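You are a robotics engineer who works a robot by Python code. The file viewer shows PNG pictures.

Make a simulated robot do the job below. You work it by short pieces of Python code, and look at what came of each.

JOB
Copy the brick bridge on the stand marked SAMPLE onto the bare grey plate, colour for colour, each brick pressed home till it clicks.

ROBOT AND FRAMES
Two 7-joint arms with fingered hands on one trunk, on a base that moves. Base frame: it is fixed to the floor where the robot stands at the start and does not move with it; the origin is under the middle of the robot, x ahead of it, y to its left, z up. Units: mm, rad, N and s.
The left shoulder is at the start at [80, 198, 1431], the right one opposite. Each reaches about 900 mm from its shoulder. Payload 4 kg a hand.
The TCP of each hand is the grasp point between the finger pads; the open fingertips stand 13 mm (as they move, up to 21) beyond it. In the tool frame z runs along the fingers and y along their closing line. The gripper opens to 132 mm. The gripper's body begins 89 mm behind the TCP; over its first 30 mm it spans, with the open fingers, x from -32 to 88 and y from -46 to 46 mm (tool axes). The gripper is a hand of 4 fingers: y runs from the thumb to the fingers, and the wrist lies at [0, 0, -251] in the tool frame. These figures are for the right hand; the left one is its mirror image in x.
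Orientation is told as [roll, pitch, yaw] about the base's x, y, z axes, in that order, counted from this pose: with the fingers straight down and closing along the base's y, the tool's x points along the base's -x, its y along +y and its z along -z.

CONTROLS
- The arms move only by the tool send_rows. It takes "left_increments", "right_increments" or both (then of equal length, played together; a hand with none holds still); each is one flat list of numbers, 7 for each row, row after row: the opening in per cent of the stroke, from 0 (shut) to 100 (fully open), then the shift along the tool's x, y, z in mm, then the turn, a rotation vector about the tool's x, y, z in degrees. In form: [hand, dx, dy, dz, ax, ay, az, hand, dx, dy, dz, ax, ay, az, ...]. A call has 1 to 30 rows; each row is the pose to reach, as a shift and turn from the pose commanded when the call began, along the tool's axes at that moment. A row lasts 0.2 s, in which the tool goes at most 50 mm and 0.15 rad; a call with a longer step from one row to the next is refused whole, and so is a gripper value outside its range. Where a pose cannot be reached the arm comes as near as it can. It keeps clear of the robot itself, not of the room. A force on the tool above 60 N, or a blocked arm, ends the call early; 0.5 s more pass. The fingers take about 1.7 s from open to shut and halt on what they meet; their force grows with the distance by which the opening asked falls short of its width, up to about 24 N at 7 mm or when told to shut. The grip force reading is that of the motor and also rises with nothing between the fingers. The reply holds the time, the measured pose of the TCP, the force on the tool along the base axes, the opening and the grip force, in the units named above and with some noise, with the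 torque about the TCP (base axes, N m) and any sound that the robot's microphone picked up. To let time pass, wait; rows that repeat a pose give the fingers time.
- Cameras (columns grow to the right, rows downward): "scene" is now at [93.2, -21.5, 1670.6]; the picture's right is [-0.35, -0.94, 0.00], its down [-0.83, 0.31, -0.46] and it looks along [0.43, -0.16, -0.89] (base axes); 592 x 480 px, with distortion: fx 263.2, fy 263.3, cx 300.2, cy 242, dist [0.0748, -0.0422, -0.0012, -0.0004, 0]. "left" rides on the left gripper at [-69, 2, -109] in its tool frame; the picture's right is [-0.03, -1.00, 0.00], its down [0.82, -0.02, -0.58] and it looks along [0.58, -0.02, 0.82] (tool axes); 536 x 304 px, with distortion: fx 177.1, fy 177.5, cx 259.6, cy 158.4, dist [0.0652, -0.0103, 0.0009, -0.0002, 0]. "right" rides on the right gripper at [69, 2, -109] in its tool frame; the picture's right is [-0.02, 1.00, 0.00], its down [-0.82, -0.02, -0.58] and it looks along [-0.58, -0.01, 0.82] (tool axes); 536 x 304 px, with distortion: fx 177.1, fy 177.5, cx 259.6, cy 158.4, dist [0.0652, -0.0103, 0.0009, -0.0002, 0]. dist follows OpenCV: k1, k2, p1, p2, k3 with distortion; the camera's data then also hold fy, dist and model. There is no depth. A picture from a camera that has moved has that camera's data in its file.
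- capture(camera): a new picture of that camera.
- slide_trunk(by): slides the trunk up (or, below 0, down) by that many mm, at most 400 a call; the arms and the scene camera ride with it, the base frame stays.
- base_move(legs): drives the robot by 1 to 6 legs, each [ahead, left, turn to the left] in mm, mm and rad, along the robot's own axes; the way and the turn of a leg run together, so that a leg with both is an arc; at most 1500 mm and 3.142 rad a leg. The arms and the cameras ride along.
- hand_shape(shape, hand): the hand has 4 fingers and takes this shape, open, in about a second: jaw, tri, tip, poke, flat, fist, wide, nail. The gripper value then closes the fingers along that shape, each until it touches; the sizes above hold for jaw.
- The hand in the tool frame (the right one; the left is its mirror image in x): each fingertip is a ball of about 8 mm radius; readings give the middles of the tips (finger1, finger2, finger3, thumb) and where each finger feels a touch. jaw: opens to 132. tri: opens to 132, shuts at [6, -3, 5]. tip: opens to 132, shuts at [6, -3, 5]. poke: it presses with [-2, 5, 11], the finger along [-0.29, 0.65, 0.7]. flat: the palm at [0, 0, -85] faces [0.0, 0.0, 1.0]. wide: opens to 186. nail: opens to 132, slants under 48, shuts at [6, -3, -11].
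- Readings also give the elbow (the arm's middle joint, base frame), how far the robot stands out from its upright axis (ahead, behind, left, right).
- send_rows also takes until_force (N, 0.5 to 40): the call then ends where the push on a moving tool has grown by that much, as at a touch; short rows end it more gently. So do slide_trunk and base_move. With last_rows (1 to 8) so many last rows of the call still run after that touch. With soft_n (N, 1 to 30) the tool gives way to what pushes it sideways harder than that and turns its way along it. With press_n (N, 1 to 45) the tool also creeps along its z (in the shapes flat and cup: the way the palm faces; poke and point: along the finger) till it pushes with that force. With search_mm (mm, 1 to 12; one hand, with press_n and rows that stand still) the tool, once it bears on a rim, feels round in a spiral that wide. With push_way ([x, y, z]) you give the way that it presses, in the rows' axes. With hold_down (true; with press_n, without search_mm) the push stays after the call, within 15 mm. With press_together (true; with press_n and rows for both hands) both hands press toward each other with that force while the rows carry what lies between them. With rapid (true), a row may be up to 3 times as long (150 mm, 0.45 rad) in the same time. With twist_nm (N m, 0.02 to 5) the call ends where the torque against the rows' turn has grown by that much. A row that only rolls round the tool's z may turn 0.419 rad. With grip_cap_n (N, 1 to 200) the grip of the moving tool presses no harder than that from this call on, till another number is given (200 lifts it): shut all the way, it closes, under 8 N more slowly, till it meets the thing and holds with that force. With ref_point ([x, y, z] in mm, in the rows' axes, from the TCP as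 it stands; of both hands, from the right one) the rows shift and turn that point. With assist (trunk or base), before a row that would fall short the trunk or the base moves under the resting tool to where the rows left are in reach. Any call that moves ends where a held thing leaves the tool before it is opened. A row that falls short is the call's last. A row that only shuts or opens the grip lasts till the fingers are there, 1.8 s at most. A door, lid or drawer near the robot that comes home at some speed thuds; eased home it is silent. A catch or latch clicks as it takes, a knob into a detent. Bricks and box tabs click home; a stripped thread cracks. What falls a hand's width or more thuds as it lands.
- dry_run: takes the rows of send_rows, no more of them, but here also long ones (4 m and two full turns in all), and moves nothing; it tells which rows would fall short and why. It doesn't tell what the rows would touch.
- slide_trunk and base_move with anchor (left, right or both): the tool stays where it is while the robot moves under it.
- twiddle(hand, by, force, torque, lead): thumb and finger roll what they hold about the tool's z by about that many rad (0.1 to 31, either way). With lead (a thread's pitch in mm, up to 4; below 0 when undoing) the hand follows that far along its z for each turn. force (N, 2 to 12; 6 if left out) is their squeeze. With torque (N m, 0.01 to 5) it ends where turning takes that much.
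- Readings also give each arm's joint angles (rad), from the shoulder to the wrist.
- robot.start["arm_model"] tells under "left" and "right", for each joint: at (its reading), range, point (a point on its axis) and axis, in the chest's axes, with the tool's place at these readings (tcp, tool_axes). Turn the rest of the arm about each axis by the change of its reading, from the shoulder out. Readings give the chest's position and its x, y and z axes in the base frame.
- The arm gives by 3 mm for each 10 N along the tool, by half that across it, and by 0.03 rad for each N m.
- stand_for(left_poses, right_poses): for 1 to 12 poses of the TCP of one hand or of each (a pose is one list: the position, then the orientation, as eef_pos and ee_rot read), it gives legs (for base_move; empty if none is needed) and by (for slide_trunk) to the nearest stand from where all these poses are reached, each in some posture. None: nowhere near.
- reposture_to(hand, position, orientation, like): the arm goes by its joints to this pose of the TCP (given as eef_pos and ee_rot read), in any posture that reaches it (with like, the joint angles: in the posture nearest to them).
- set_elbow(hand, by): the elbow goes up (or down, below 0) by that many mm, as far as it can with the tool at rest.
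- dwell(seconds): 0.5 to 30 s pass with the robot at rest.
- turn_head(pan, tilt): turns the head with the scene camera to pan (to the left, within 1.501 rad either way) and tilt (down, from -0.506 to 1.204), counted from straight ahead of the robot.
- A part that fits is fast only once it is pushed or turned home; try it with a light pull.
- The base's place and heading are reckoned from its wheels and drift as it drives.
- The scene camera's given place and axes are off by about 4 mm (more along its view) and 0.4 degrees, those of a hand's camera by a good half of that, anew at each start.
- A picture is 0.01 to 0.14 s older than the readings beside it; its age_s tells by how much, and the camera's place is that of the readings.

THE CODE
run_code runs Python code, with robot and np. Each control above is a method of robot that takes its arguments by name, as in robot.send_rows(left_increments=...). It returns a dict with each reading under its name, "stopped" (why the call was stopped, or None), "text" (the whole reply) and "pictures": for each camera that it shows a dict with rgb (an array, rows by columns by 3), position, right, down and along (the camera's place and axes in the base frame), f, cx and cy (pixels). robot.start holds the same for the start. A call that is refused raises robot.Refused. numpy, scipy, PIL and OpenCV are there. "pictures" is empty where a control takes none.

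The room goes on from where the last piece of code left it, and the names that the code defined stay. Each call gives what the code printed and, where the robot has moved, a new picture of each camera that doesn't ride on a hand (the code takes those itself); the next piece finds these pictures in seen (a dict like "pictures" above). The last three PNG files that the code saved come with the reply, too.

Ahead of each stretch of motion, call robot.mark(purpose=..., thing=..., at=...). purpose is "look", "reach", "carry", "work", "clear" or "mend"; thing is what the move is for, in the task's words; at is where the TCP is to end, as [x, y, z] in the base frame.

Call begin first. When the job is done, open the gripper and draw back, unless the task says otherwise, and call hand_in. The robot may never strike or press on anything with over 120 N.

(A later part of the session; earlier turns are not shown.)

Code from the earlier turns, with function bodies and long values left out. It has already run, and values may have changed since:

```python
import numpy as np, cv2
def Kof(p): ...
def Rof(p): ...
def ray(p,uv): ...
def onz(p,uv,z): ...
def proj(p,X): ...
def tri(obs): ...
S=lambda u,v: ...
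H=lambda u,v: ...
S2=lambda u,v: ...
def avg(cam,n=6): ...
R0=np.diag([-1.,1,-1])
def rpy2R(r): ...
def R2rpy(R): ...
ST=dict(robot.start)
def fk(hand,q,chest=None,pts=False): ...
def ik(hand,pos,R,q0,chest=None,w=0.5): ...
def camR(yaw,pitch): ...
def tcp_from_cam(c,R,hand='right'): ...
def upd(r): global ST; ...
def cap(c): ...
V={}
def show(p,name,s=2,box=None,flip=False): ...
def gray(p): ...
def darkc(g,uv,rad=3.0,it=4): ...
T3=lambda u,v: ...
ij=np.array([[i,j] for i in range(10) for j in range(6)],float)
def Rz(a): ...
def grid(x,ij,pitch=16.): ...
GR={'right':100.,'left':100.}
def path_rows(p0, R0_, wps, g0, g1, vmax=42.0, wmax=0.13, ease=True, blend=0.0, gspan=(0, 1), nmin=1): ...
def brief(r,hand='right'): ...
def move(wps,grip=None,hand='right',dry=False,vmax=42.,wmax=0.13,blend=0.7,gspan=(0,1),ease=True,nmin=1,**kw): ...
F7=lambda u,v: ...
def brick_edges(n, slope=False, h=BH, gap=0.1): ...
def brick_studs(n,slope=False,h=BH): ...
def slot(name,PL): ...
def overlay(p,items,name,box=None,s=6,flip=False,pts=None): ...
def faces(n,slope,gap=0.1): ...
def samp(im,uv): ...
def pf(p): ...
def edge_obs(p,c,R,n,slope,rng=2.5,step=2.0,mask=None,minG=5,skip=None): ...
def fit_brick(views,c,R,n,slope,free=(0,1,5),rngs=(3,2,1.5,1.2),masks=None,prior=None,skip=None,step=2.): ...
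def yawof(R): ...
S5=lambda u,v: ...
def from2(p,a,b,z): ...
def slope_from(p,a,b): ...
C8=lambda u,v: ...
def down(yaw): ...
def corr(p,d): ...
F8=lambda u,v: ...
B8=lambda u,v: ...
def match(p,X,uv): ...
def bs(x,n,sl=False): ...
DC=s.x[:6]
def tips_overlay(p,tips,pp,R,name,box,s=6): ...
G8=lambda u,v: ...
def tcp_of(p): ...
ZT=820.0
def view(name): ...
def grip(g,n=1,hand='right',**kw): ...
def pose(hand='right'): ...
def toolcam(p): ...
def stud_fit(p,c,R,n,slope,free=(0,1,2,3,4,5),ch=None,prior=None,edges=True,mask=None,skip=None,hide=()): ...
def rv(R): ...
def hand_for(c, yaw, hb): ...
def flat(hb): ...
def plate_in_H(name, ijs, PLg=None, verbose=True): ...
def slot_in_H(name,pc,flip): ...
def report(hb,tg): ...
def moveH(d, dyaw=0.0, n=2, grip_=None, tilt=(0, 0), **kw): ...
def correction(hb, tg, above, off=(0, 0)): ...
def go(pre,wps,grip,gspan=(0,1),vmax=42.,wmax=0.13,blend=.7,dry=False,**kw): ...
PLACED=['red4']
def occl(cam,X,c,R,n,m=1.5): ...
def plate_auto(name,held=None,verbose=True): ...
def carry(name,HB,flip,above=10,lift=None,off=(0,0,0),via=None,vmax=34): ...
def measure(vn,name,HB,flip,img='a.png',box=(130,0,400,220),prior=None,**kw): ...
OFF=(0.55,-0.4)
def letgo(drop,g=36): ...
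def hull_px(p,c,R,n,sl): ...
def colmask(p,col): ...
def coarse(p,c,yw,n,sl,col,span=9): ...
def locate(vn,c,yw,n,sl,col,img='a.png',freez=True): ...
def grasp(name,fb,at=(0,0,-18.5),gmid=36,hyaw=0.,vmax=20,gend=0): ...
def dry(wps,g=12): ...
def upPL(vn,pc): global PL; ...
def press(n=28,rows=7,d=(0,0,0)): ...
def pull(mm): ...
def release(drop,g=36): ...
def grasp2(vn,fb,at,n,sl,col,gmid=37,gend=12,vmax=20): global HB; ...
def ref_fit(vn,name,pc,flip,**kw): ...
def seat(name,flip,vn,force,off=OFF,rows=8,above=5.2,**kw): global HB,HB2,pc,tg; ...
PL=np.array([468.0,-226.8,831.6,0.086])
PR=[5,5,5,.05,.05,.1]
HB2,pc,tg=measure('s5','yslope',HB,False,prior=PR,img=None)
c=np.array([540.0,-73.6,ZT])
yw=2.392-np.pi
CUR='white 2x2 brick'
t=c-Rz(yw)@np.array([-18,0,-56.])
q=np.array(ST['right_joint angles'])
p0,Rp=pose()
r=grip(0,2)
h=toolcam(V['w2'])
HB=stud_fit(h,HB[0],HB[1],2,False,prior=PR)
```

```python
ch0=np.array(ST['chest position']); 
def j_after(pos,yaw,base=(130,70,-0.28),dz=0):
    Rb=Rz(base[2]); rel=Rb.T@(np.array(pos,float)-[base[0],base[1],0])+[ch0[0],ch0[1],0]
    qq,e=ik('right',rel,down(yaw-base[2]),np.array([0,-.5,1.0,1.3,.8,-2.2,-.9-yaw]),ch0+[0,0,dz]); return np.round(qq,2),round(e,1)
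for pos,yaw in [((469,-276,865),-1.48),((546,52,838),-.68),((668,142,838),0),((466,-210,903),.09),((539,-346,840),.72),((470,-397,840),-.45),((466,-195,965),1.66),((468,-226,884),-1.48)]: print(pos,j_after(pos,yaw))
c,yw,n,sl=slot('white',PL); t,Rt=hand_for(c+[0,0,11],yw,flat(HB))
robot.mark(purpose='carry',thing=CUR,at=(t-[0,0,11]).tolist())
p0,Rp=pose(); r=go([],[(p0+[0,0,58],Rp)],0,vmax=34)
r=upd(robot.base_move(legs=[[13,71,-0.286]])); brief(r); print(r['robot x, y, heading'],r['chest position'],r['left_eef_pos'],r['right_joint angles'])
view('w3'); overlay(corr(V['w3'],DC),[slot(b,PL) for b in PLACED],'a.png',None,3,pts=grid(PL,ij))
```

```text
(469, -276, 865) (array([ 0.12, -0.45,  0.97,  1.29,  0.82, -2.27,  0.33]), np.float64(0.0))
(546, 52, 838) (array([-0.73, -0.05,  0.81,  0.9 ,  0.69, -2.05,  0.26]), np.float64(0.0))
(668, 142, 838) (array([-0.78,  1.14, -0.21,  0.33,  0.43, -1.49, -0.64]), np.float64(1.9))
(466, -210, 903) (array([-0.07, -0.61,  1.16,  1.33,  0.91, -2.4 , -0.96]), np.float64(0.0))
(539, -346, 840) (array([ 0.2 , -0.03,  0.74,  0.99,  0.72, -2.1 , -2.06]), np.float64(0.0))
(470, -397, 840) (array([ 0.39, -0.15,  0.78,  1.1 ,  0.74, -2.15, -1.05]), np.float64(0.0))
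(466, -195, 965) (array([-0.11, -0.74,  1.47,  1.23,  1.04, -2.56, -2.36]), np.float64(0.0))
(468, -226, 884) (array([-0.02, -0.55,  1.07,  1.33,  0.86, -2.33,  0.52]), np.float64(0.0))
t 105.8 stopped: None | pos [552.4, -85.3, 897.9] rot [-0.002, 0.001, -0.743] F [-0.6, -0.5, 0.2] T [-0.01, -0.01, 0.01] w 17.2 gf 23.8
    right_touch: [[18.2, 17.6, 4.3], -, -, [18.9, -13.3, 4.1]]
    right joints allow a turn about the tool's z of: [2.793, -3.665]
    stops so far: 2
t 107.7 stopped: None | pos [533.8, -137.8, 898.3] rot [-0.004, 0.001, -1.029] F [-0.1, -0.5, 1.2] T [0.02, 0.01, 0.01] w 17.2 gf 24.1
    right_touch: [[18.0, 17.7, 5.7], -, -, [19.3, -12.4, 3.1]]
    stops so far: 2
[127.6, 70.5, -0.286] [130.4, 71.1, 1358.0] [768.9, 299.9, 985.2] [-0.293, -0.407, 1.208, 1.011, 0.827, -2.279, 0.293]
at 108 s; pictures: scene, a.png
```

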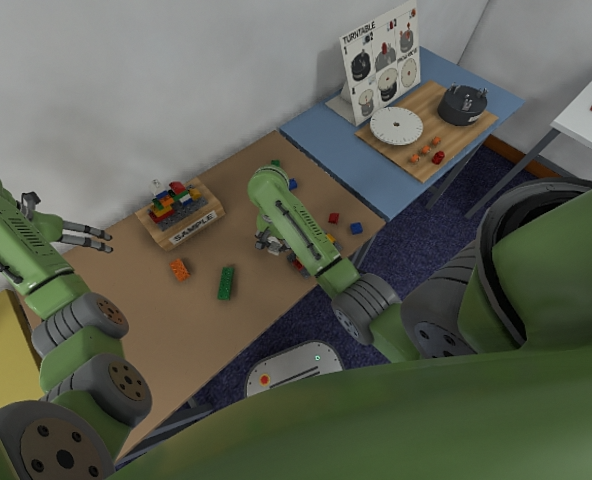

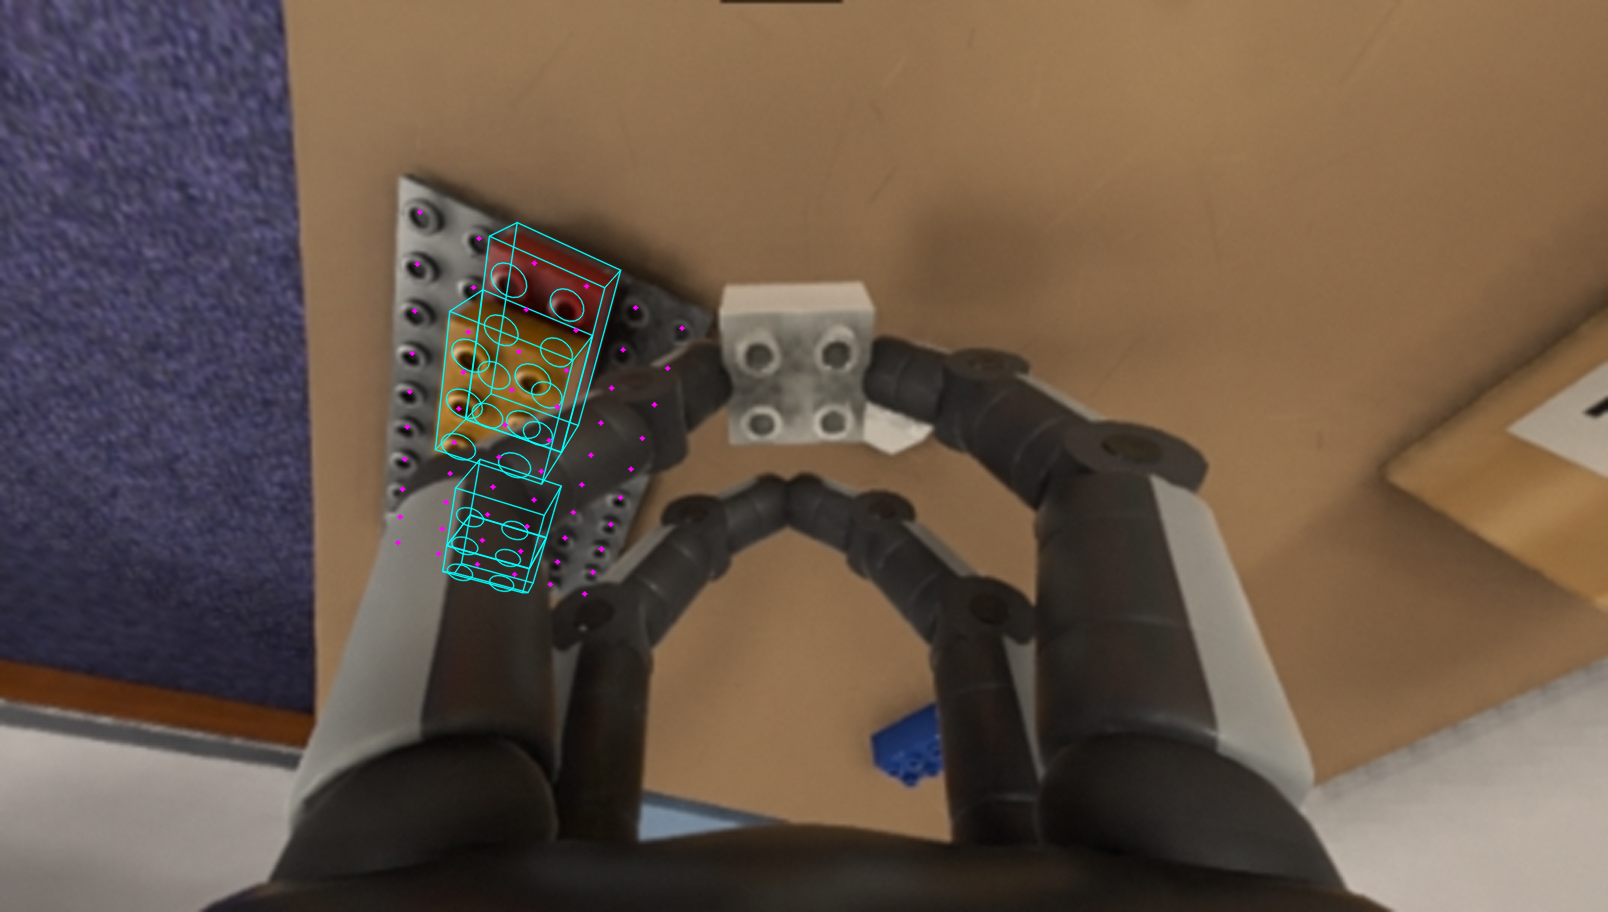

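```python
PL=np.array([467.8,-227.2,831.6,0.089])
c,yw,n,sl=slot('white',PL); t,Rt=hand_for(c+[0,0,11],yw,flat(HB))
r=go([],[(np.r_[t[0]+5,t[1]+3,896],Rt),(t,Rt)],0,vmax=30,blend=.65); print(r['right_joint angles'])
if r['stopped'] is None:
    HB,pc,tg=measure('w4','white',HB,False,prior=PR)
    ref_fit('w4','y3',pc,False,skip=lambda X:X[:,2]<18,hide=(0,1,2,3)) if False else None
```

```text
t 109.5 stopped: None | pos [470.3, -275.9, 877.6] rot [-0.003, 0.002, -1.479] F [-0.6, -0.9, 0.0] T [-0.01, -0.01, 0.0] w 17.2 gf 24.2
    right_touch: [[18.6, 18.2, 5.0], -, -, [18.2, -13.4, 3.6]]
    right joints allow a turn about the tool's z of: [2.793, -3.491]
    stops so far: 2
[0.113, -0.565, 1.225, 1.105, 0.78, -2.204, 0.288]
in hand [-17.85   3.47 -18.49] [-0.003   0.0054 -0.0043] [ 0.43  0.1  85.  ]
plate in base [ 467.13 -228.11  832.23] [-0.0001 -0.0019  0.0869] res 0.16 1.01
  studs used 18
brick from its seat (seat axes) [-1.17  1.02 12.28] turn [-0.0087  0.0072  0.0015]
at 109 s; pictures: scene, a.png
```

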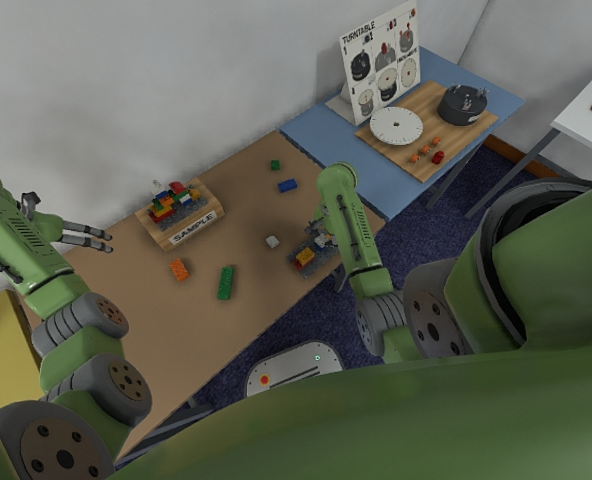

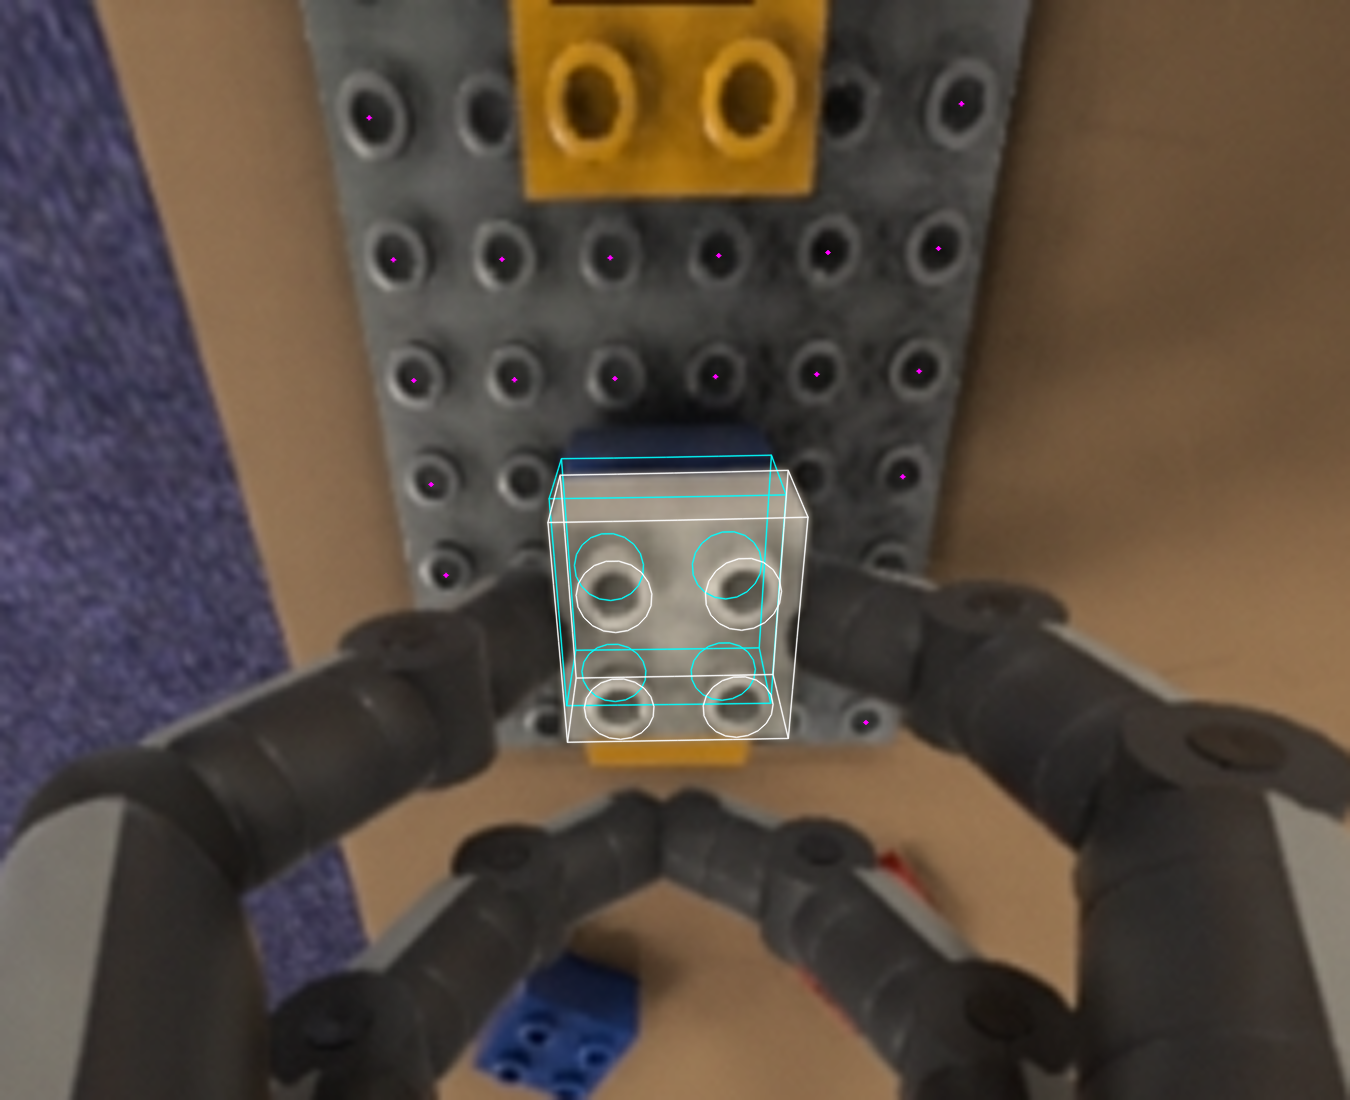

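```python
r=seat('white',False,'w5',24,(0.35,0.25),rows=10,prior=PR)
```

```text
step [ 1.42 -0.89 -7.08] -0.0015
t 110.5 stopped: None | pos [468.7, -279.8, 869.6] rot [0.003, -0.005, -1.485] F [0.0, 0.2, -0.3] T [0.0, 0.0, 0.0] w 17.2 gf 23.7
    right_touch: [[18.3, 18.0, 5.1], -, -, [18.7, -12.6, 3.7]]
    right joints allow a turn about the tool's z of: [2.793, -3.491]
    stops so far: 2
in hand [-17.77   3.34 -18.45] [-0.0114 -0.0137 -0.0061] [ 0.17  0.1  81.  ]
plate in base [ 466.93 -228.44  831.76] [ 0.0007 -0.0009  0.0897] res 0.11 0.4
  studs used 19
brick from its seat (seat axes) [ 1.84 -1.21  4.1 ] turn [-0.0098 -0.018  -0.0107]
left [-1.2   1.51  1.11] 0.0107
at 110 s; pictures: scene, a.png
```

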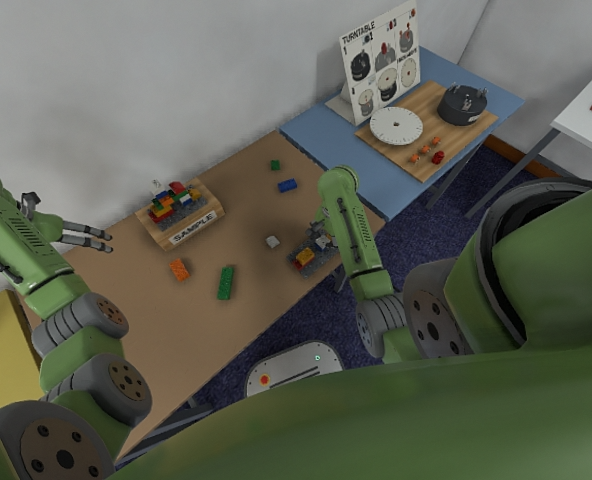

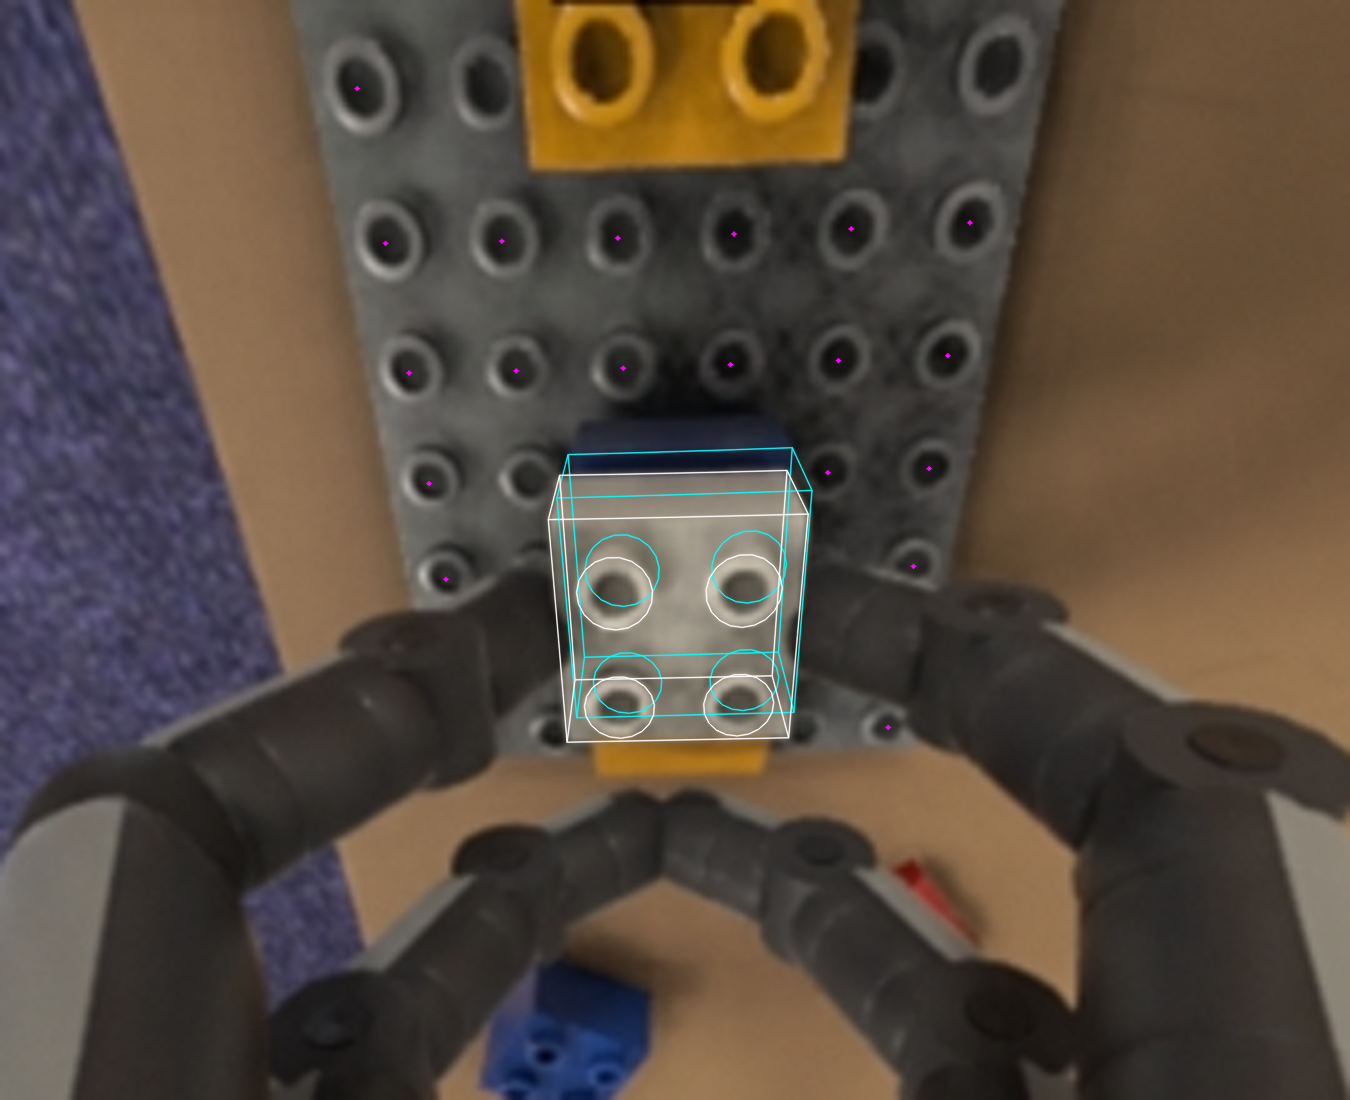

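```python
def seat(name,flip,vn,force,off=OFF,rows=8,above=5.2,gain=1.,tol=.9,**kw):
    global HB,pc,tg,HB2
    d,dy=correction(HB,tg,above,off); d[:2]*=gain; print('step',np.round(d,2),round(dy,4))
    r=moveH(d,dy*gain,n=3 if np.linalg.norm(d)>7 else (2 if np.linalg.norm(d)>3 else 1))
    HB,pc,tg=measure(vn+'a',name,HB,flip,**kw)
    d,dy=correction(HB,tg,above,off); print('left',np.round(d,2),round(dy,4))
    if np.hypot(*d[:2])<tol and abs(dy)<.025 and r['stopped'] is None:
        r=press(force,rows,d*.7); print(r['right_fingertips'])
        HB2,pc,tg=measure(vn+'b',name,HB,flip,**kw)
    return r
r=seat('white',False,'w6',24,(0.35,0.25),rows=10,above=4.4,gain=.8,prior=PR)
```

```text
step [-0.97  1.21  0.31] 0.0107
t 111.0 stopped: None | pos [468.6, -278.0, 869.5] rot [0.003, -0.005, -1.477] F [0.5, 1.2, 0.0] T [0.01, -0.01, -0.01] w 17.2 gf 23.9
    right_touch: [[17.8, 17.6, 3.9], -, -, [19.2, -13.5, 5.0]]
    right joints allow a turn about the tool's z of: [2.793, -3.491]
    stops so far: 2
in hand [-17.73   3.41 -18.56] [-0.0024 -0.0145 -0.0068] [ 0.23  0.1  81.  ]
plate in base [ 467.62 -228.03  833.26] [ 0.004  -0.0004  0.0874] res 0.14 0.76
  studs used 18
brick from its seat (seat axes) [ 0.31 -0.14  4.36] turn [-0.0026 -0.0215 -0.0017]
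left [0.35 0.38 0.04] 0.0017
t 113.2 stopped: None | pos [471.7, -277.8, 860.8] rot [0.006, 0.009, -1.474] F [-3.1, 0.5, 23.2] T [0.43, 0.06, 0.09] w 19.4 gf 24.3
    right_mean force: [-3.07, 0.27, 19.27]
    right_touch: [[18.6, 16.6, 2.8], -, -, [18.8, -15.1, 3.5]]
    right joints allow a turn about the tool's z of: [2.793, -3.316]
    heard: click
    stops so far: 2
[[18.1, 21.2, 3.4], [-18.3, 4.8, 4.0], [-17.4, -5.5, 4.4], [19.2, -18.9, 4.3]]
in hand [-17.88   2.25 -15.02] [ 0.0047 -0.0182 -0.0048] [ 0.19  0.1  93.  ]
plate in base [ 468.72 -229.01  831.59] [-0.0005 -0.0002  0.0909] res 0.17 0.84
  studs used 18
brick from its seat (seat axes) [ 0.24  0.36 -0.82] turn [ 0.0096 -0.0077  0.0034]
at 113 s; pictures: scene, a.png
```

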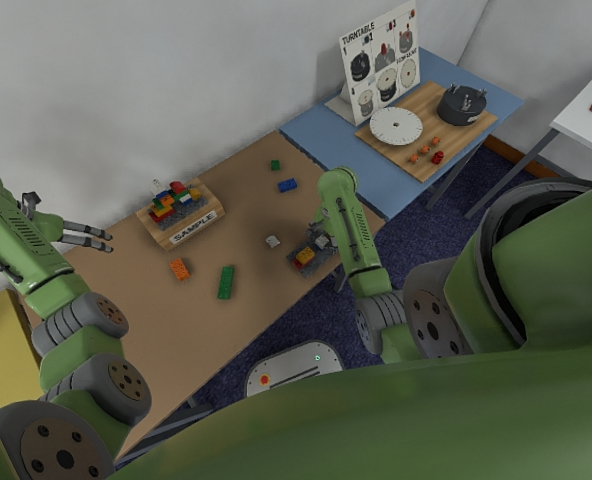

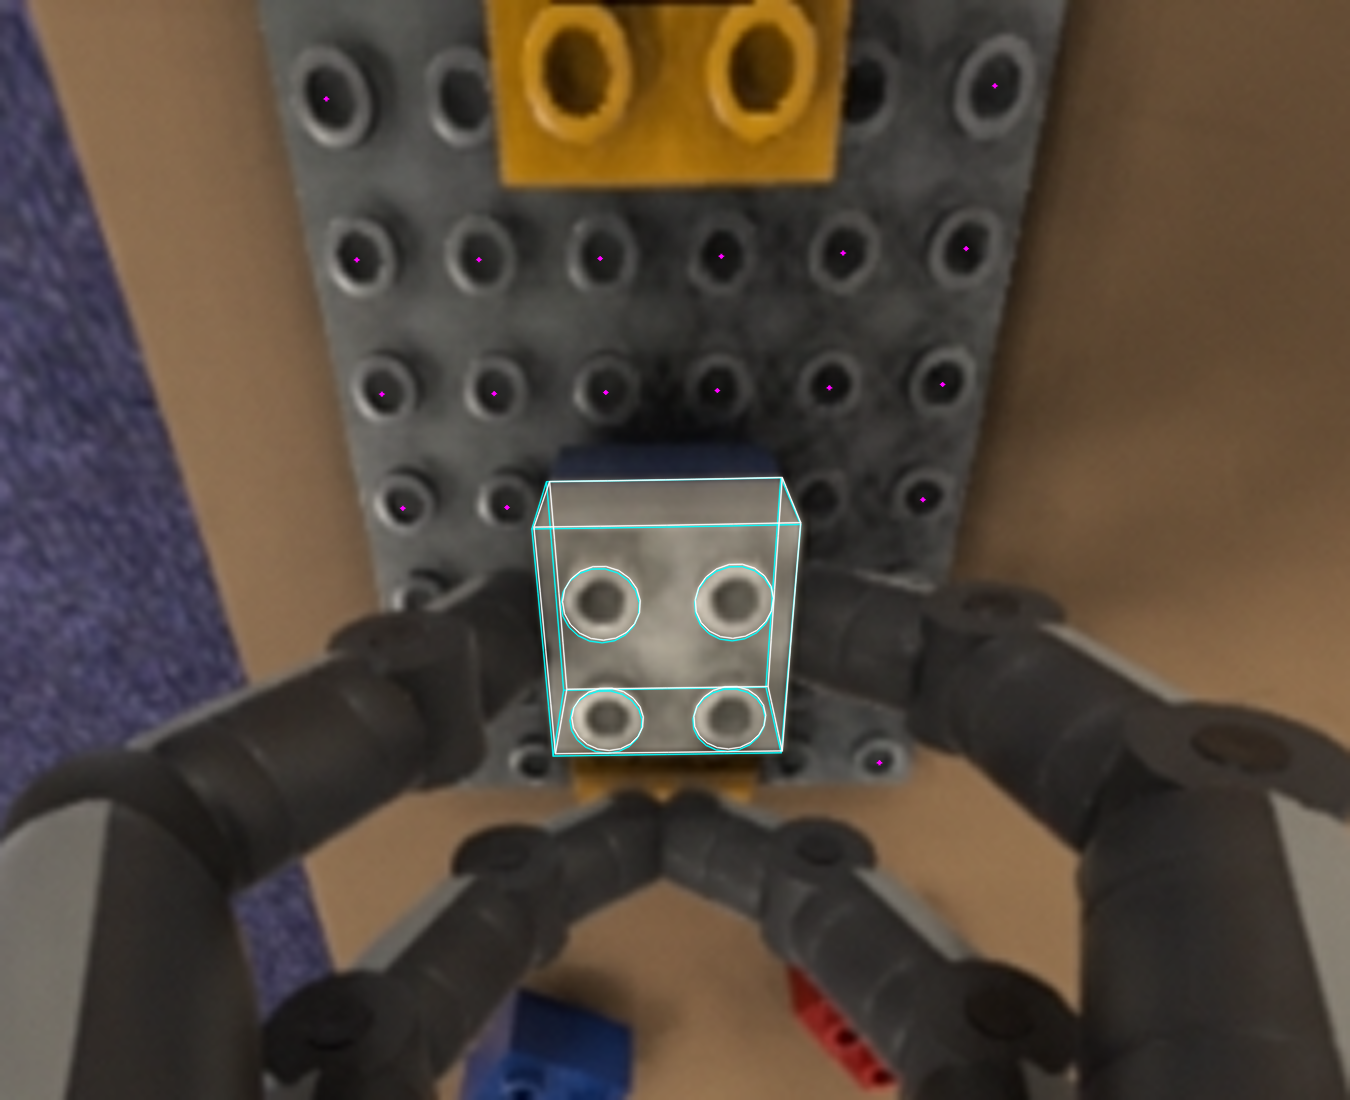

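```python
r=pull(14.8); f=r['right_mean force'][2]
HB2,pc,tg=measure('w7','white',HB,False,prior=PR,img=None); d=report(HB2,tg)
if f<0.4 and d[2]<0.1:
    upPL('w7',pc); letgo(1.0 if f<-.4 else .4,38); PLACED.append('white')
    c=np.array([546.0,51,ZT]); yw=2.461-np.pi; p0,Rp=pose()
    CUR='green 2x6 brick'; t=c-Rz(yw)@np.array([0,0,-58.]); robot.mark(purpose='reach',thing=CUR,at=(t-[0,0,38]).tolist())
    r=go([],[(p0+[3,0,36],Rp),(t+[-8,-40,18],down(yw-.1)),(t,down(yw))],42,vmax=40); print(r['right_joint angles'])
    if r['stopped'] is None:
        view('g1'); fb=locate('g1',c,yw,6,False,'green',img='b.png'); print(tcp_of(V['g1'])[0])
```

```text
t 114.4 stopped: None | pos [470.1, -277.8, 863.1] rot [-0.002, 0.002, -1.476] F [0.2, -0.5, -0.5] T [-0.04, -0.03, 0.01] w 19.2 gf 24.1
    right_mean force: [0.07, 0.18, -0.93]
    right_touch: [[18.3, 16.4, 2.6], -, -, [18.8, -14.3, 3.8]]
    right joints allow a turn about the tool's z of: [2.793, -3.491]
    stops so far: 2
in hand [-17.77   2.59 -16.91] [ 0.0074 -0.0232 -0.0075] [ 0.15  0.1  88.  ]
plate in base [ 466.44 -228.52  832.82] [-0.0024  0.0017  0.0871] res 0.17 0.76
  studs used 17
brick from its seat (seat axes) [ 0.26  0.48 -0.72] turn [ 0.0084 -0.0186 -0.0006]
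brick from its seat (seat axes) [ 0.26  0.48 -0.72] turn [ 0.0084 -0.0186 -0.0006]
PL [ 4.67025e+02 -2.28150e+02  8.31600e+02  8.70000e-02] z seen 832.49
t 116.0 stopped: None | pos [469.9, -278.0, 862.6] rot [-0.002, 0.002, -1.476] F [-0.8, -0.9, 0.0] T [0.01, 0.0, -0.02] w 50.9 gf 0.0
    right joints allow a turn about the tool's z of: [2.793, -3.491]
    stops so far: 2
t 118.7 stopped: None | pos [546.5, 50.4, 878.0] rot [-0.001, -0.006, -0.678] F [0.3, -0.2, 0.1] T [0.02, -0.01, 0.01] w 54.6 gf 0.0
    right joints allow a turn about the tool's z of: [2.793, -3.491]
    stops so far: 2
[-0.738, -0.147, 1.084, 0.785, 0.726, -2.126, 0.293]
z fixed [544.47  49.15 820.  ] -0.67 [  0.41   0.44 164.  ]
z free  [544.85  48.75 816.97] -0.67 [  0.44   0.19 164.  ]
[545.28976459  50.05977671 877.2120283 ]
at 119 s; pictures: scene, b.png
```

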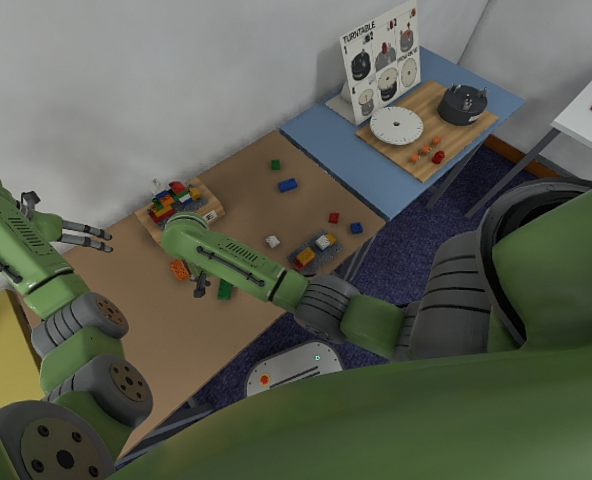

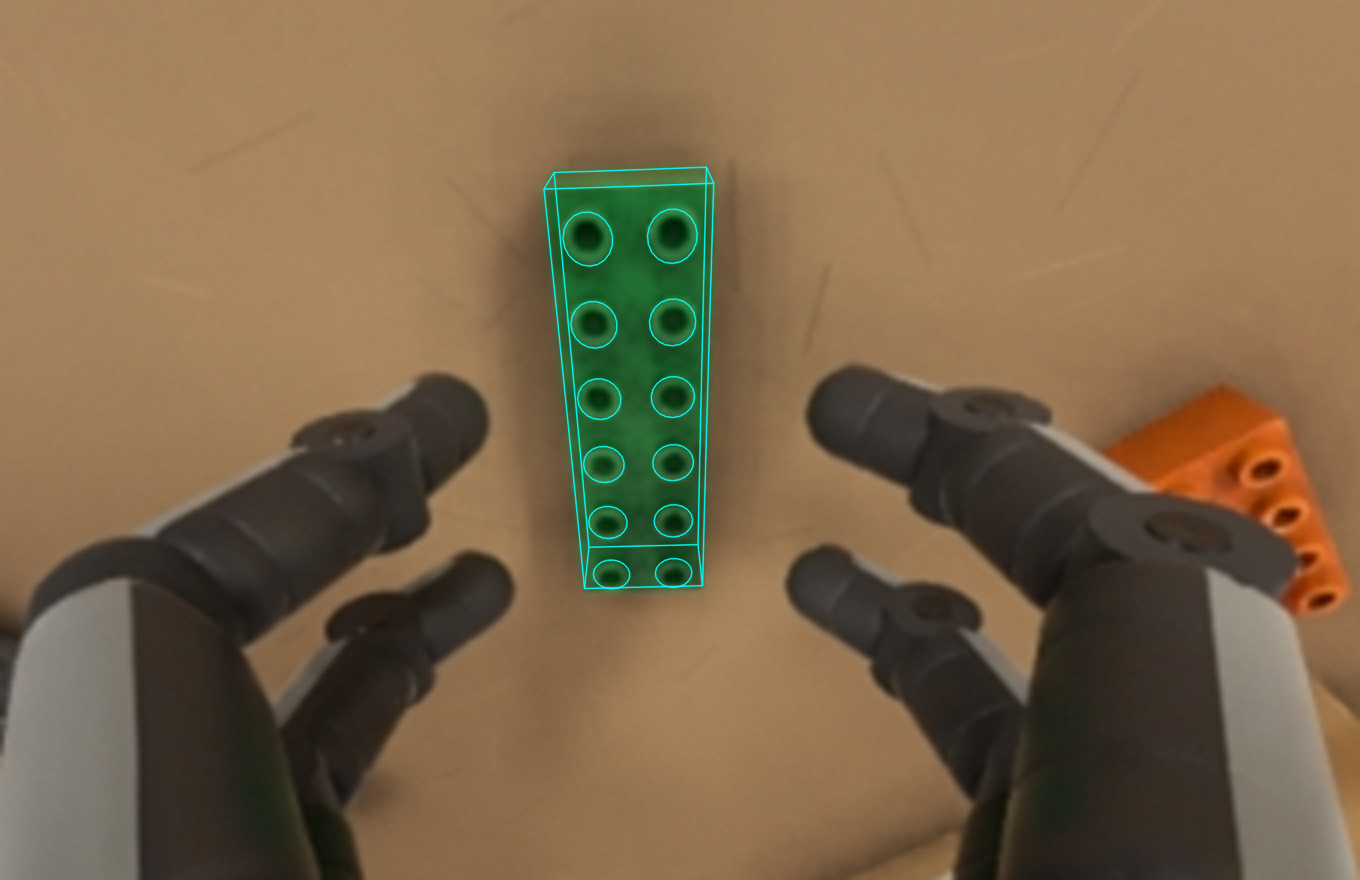

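```python
def grasp2(vn,fb,at,n,sl,col,gmid=37,gend=0,vmax=20,thr=1.0):
    global HB
    p0,Rr=tcp_of(V[vn]); RH=Rz(yawof(fb[1])); at=np.array(at,float); t=fb[0]-RH@at
    rows,_=path_rows(p0,Rr,[(t,RH@R0)],GR['right'],gmid,vmax,.13,True,0)
    r=upd(robot.send_rows(right_increments=[float(x) for x in rows.ravel()])); GR['right']=gmid; brief(r)
    view(vn+'d'); h=toolcam(V[vn+'d']); c_,y_=coarse(h,at,0,n,sl,col,3); b=stud_fit(h,c_,y_,n,sl,free=(0,1,2,5)); print('before shutting',np.round(b[0],2),rv(b[1]),b[2])
    d=b[0]-at
    if np.linalg.norm(d)>4.5 or r['stopped']: overlay(h,[(b[0],b[1],n,sl)],'a.png',(160,30,370,230),5); print('not shut'); return r
    dt=R0@d*.85; rows=([[gmid-3,*dt,0,0,0]] if np.abs(d).max()>thr else [])
    rows+=[[gend,*(dt if rows else np.zeros(3)),0,0,0]]*2
    r=upd(robot.send_rows(right_increments=[float(x) for x in np.ravel(rows)])); GR['right']=gend; brief(r); print('   tips',r['right_fingertips'])
    view(vn+'g'); h=toolcam(V[vn+'g']); c_,y_=coarse(h,at+[0,0,1],0,n,sl,col,3); HB=stud_fit(h,c_,y_,n,sl,prior=PR); print('in hand',np.round(HB[0],2),rv(HB[1]),HB[2])
    overlay(h,[(HB[0],HB[1],n,sl)],'a.png',(160,30,370,230),5); return r
fb=(fb[0]+[0,0,1.0],fb[1],fb[2])
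r=grasp2('g1',fb,(0,0,-19.0),6,False,'green',thr=1.5)
```

```text
t 119.8 stopped: None | pos [547.0, 50.4, 838.4] rot [-0.003, 0.008, -0.67] F [0.3, -0.6, 0.7] T [-0.01, -0.03, 0.02] w 49.9 gf 0.1
    right joints allow a turn about the tool's z of: [2.967, -3.316]
    stops so far: 2
before shutting [  0.07  -0.69 -16.97] [ 0.      0.     -0.0012] [  0.48   0.2  162.  ]
t 121.5 stopped: None | pos [546.5, 50.1, 839.3] rot [0.0, 0.004, -0.671] F [0.1, 0.3, 0.1] T [0.02, 0.0, 0.01] w 29.4 gf 23.6
    right_mean force: [0.0, -0.33, 0.03]
    right_touch: [[18.1, 15.6, 4.5], [-18.3, 15.3, 4.5], [-18.2, -15.8, 4.3], [18.8, -17.1, 4.7]]
    right joints allow a turn about the tool's z of: [2.967, -3.316]
    stops so far: 2
   tips [[17.8, 20.0, 4.0], [-17.7, 20.4, 4.0], [-18.0, -21.7, 4.2], [19.1, -20.9, 3.9]]
in hand [ -0.09   0.3  -17.81] [-0.0058 -0.0106  0.0112] [  0.36   0.2  167.  ]
at 122 s; pictures: scene, a.png
```

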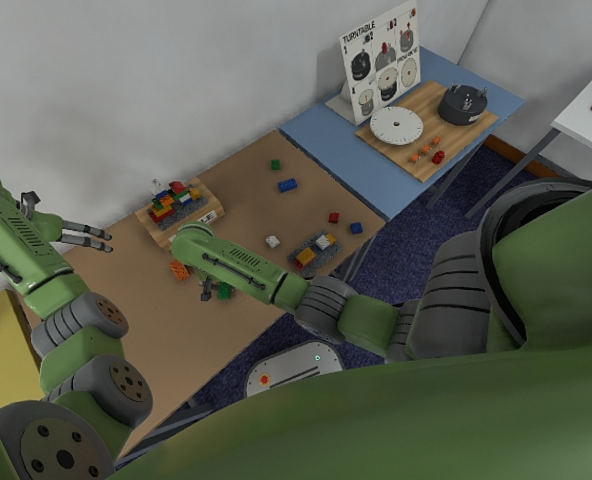

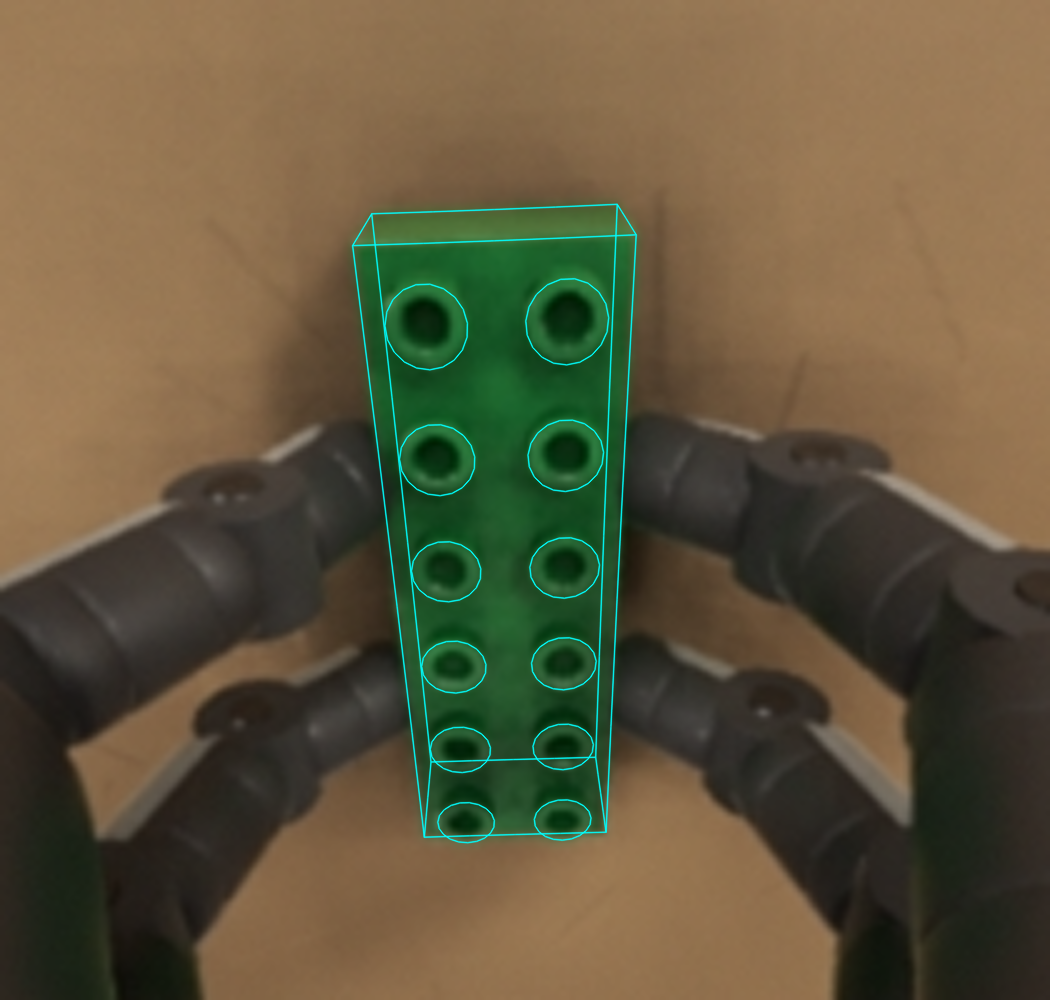

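```python
def carry(name,flip,lift,top,above=11,vmax=38,via=[]):
    c,yw,n,sl=slot(name,PL); yw+=np.pi*flip
    t,Rt=hand_for(c+[0,0,above],yw,flat(HB)); p0,Rp=pose()
    dirn=np.r_[(t-p0)[:2],0]; dirn/=np.linalg.norm(dirn)
    wps=[(p0+[0,0,lift]+dirn*10,Rp)]+via+[(np.r_[t[:2],t[2]+top]-dirn*12,Rt),(t,Rt)]
    robot.mark(purpose='carry',thing=CUR,at=(t-[0,0,above]).tolist())
    r=go([],wps,0,vmax=vmax); print(r['right_joint angles']); return r
r=carry('green6',False,58,14)
if r['stopped'] is None: HB,pc,tg=measure('g2','green6',HB,False,prior=PR)
```

```text
t 124.1 stopped: None | pos [465.1, -228.3, 894.4] rot [-0.002, 0.003, -1.497] F [0.0, 0.4, 0.6] T [-0.03, 0.0, 0.04] w 29.4 gf 24.1
    right_touch: [[18.1, 15.2, 4.5], [-18.3, 14.5, 4.4], [-18.0, -16.5, 3.9], [18.7, -16.5, 4.2]]
    right joints allow a turn about the tool's z of: [2.618, -3.84]
    stops so far: 2
[-0.016, -0.71, 1.363, 1.131, 0.803, -2.236, 0.459]
in hand [ -0.26   1.1  -17.68] [ 0.0354 -0.0095  0.0095] [  0.26   0.2  166.  ]
plate in base [ 465.61 -228.71  833.08] [-0.0008 -0.0008  0.0814] res 0.13 0.66
  studs used 14
brick from its seat (seat axes) [-0.55 -0.69 10.73] turn [ 0.0332 -0.0045  0.0006]
at 124 s; pictures: scene, a.png
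```

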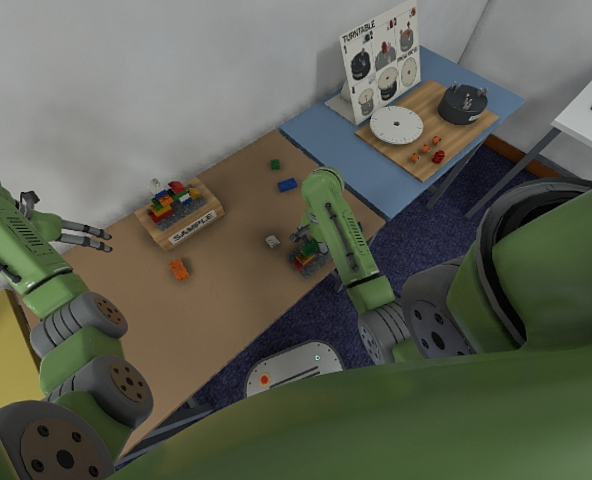

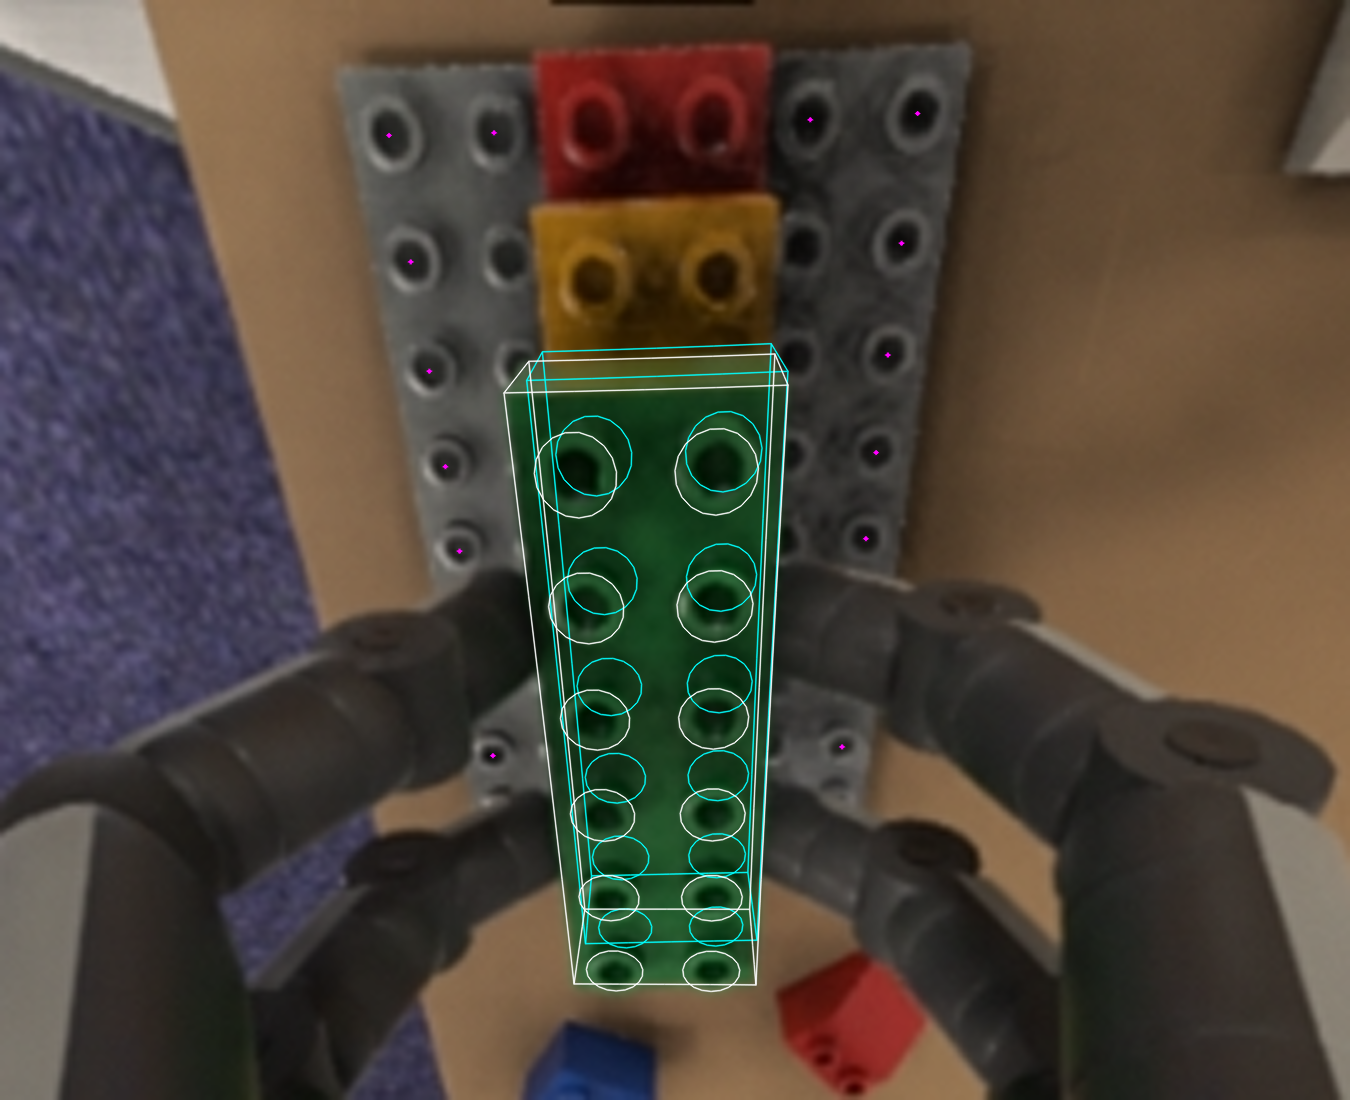

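```python
def correction(hb,tg,above,off=(0,0)):
    top=np.array([0,0,19.])
    dy=yawof(tg[1]@hb[1].T); b=Rz(dy)@(hb[0]+hb[1]@top)
    return tg[0]+tg[1]@(top+[off[0],off[1],above])-b,dy
r=seat('green6',False,'g3',30,(0.25,0.25),rows=10,above=5.2,gain=.85,prior=PR)
```

```text
step [ 0.76  1.35 -5.51] -0.0008
t 124.8 stopped: None | pos [466.7, -227.8, 889.7] rot [0.0, 0.002, -1.499] F [0.9, 0.0, -0.6] T [-0.03, 0.0, -0.03] w 29.4 gf 23.6
    right_touch: [[18.2, 14.8, 4.5], [-17.7, 15.3, 4.0], [-18.2, -16.2, 3.7], [19.9, -16.0, 3.3]]
    right joints allow a turn about the tool's z of: [2.618, -3.84]
    stops so far: 2
in hand [ -0.23   0.7  -17.66] [ 0.018  -0.011   0.0111] [  0.23   0.2  158.  ]
plate in base [ 467.63 -229.02  831.5 ] [-0.0015 -0.0028  0.0851] res 0.13 0.41
  studs used 13
brick from its seat (seat axes) [-0.04  0.93  6.  ] turn [ 0.0147 -0.0076  0.0008]
left [ 0.44 -0.39 -0.8 ] -0.0009
t 127.0 stopped: None | pos [467.8, -228.6, 881.4] rot [0.007, -0.003, -1.496] F [-5.9, 0.1, 28.2] T [0.04, 0.19, -0.02] w 31.1 gf 24.1
    right_mean force: [-5.01, -0.19, 24.08]
    right_touch: [[17.8, 15.0, 4.2], [-18.1, 15.3, 3.9], [-17.4, -16.8, 4.3], [19.3, -17.1, 3.7]]
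    right joints allow a turn about the tool's z of: [2.618, -3.665]
    heard: click
    stops so far: 2
[[18.0, 18.6, 3.9], [-17.7, 20.4, 4.0], [-18.0, -21.7, 4.2], [19.1, -20.9, 3.9]]
in hand [ -0.38   0.29 -15.86] [ 0.0168 -0.0013  0.0087] [  0.19   0.17 162.  ]
plate in base [ 467.51 -229.85  830.96] [ 0.0015 -0.002   0.0843] res 0.15 0.98
  studs used 14
brick from its seat (seat axes) [ 0.18  0.58 -0.8 ] turn [ 0.0192 -0.0062 -0.0018]
at 127 s; pictures: scene, a.png
```

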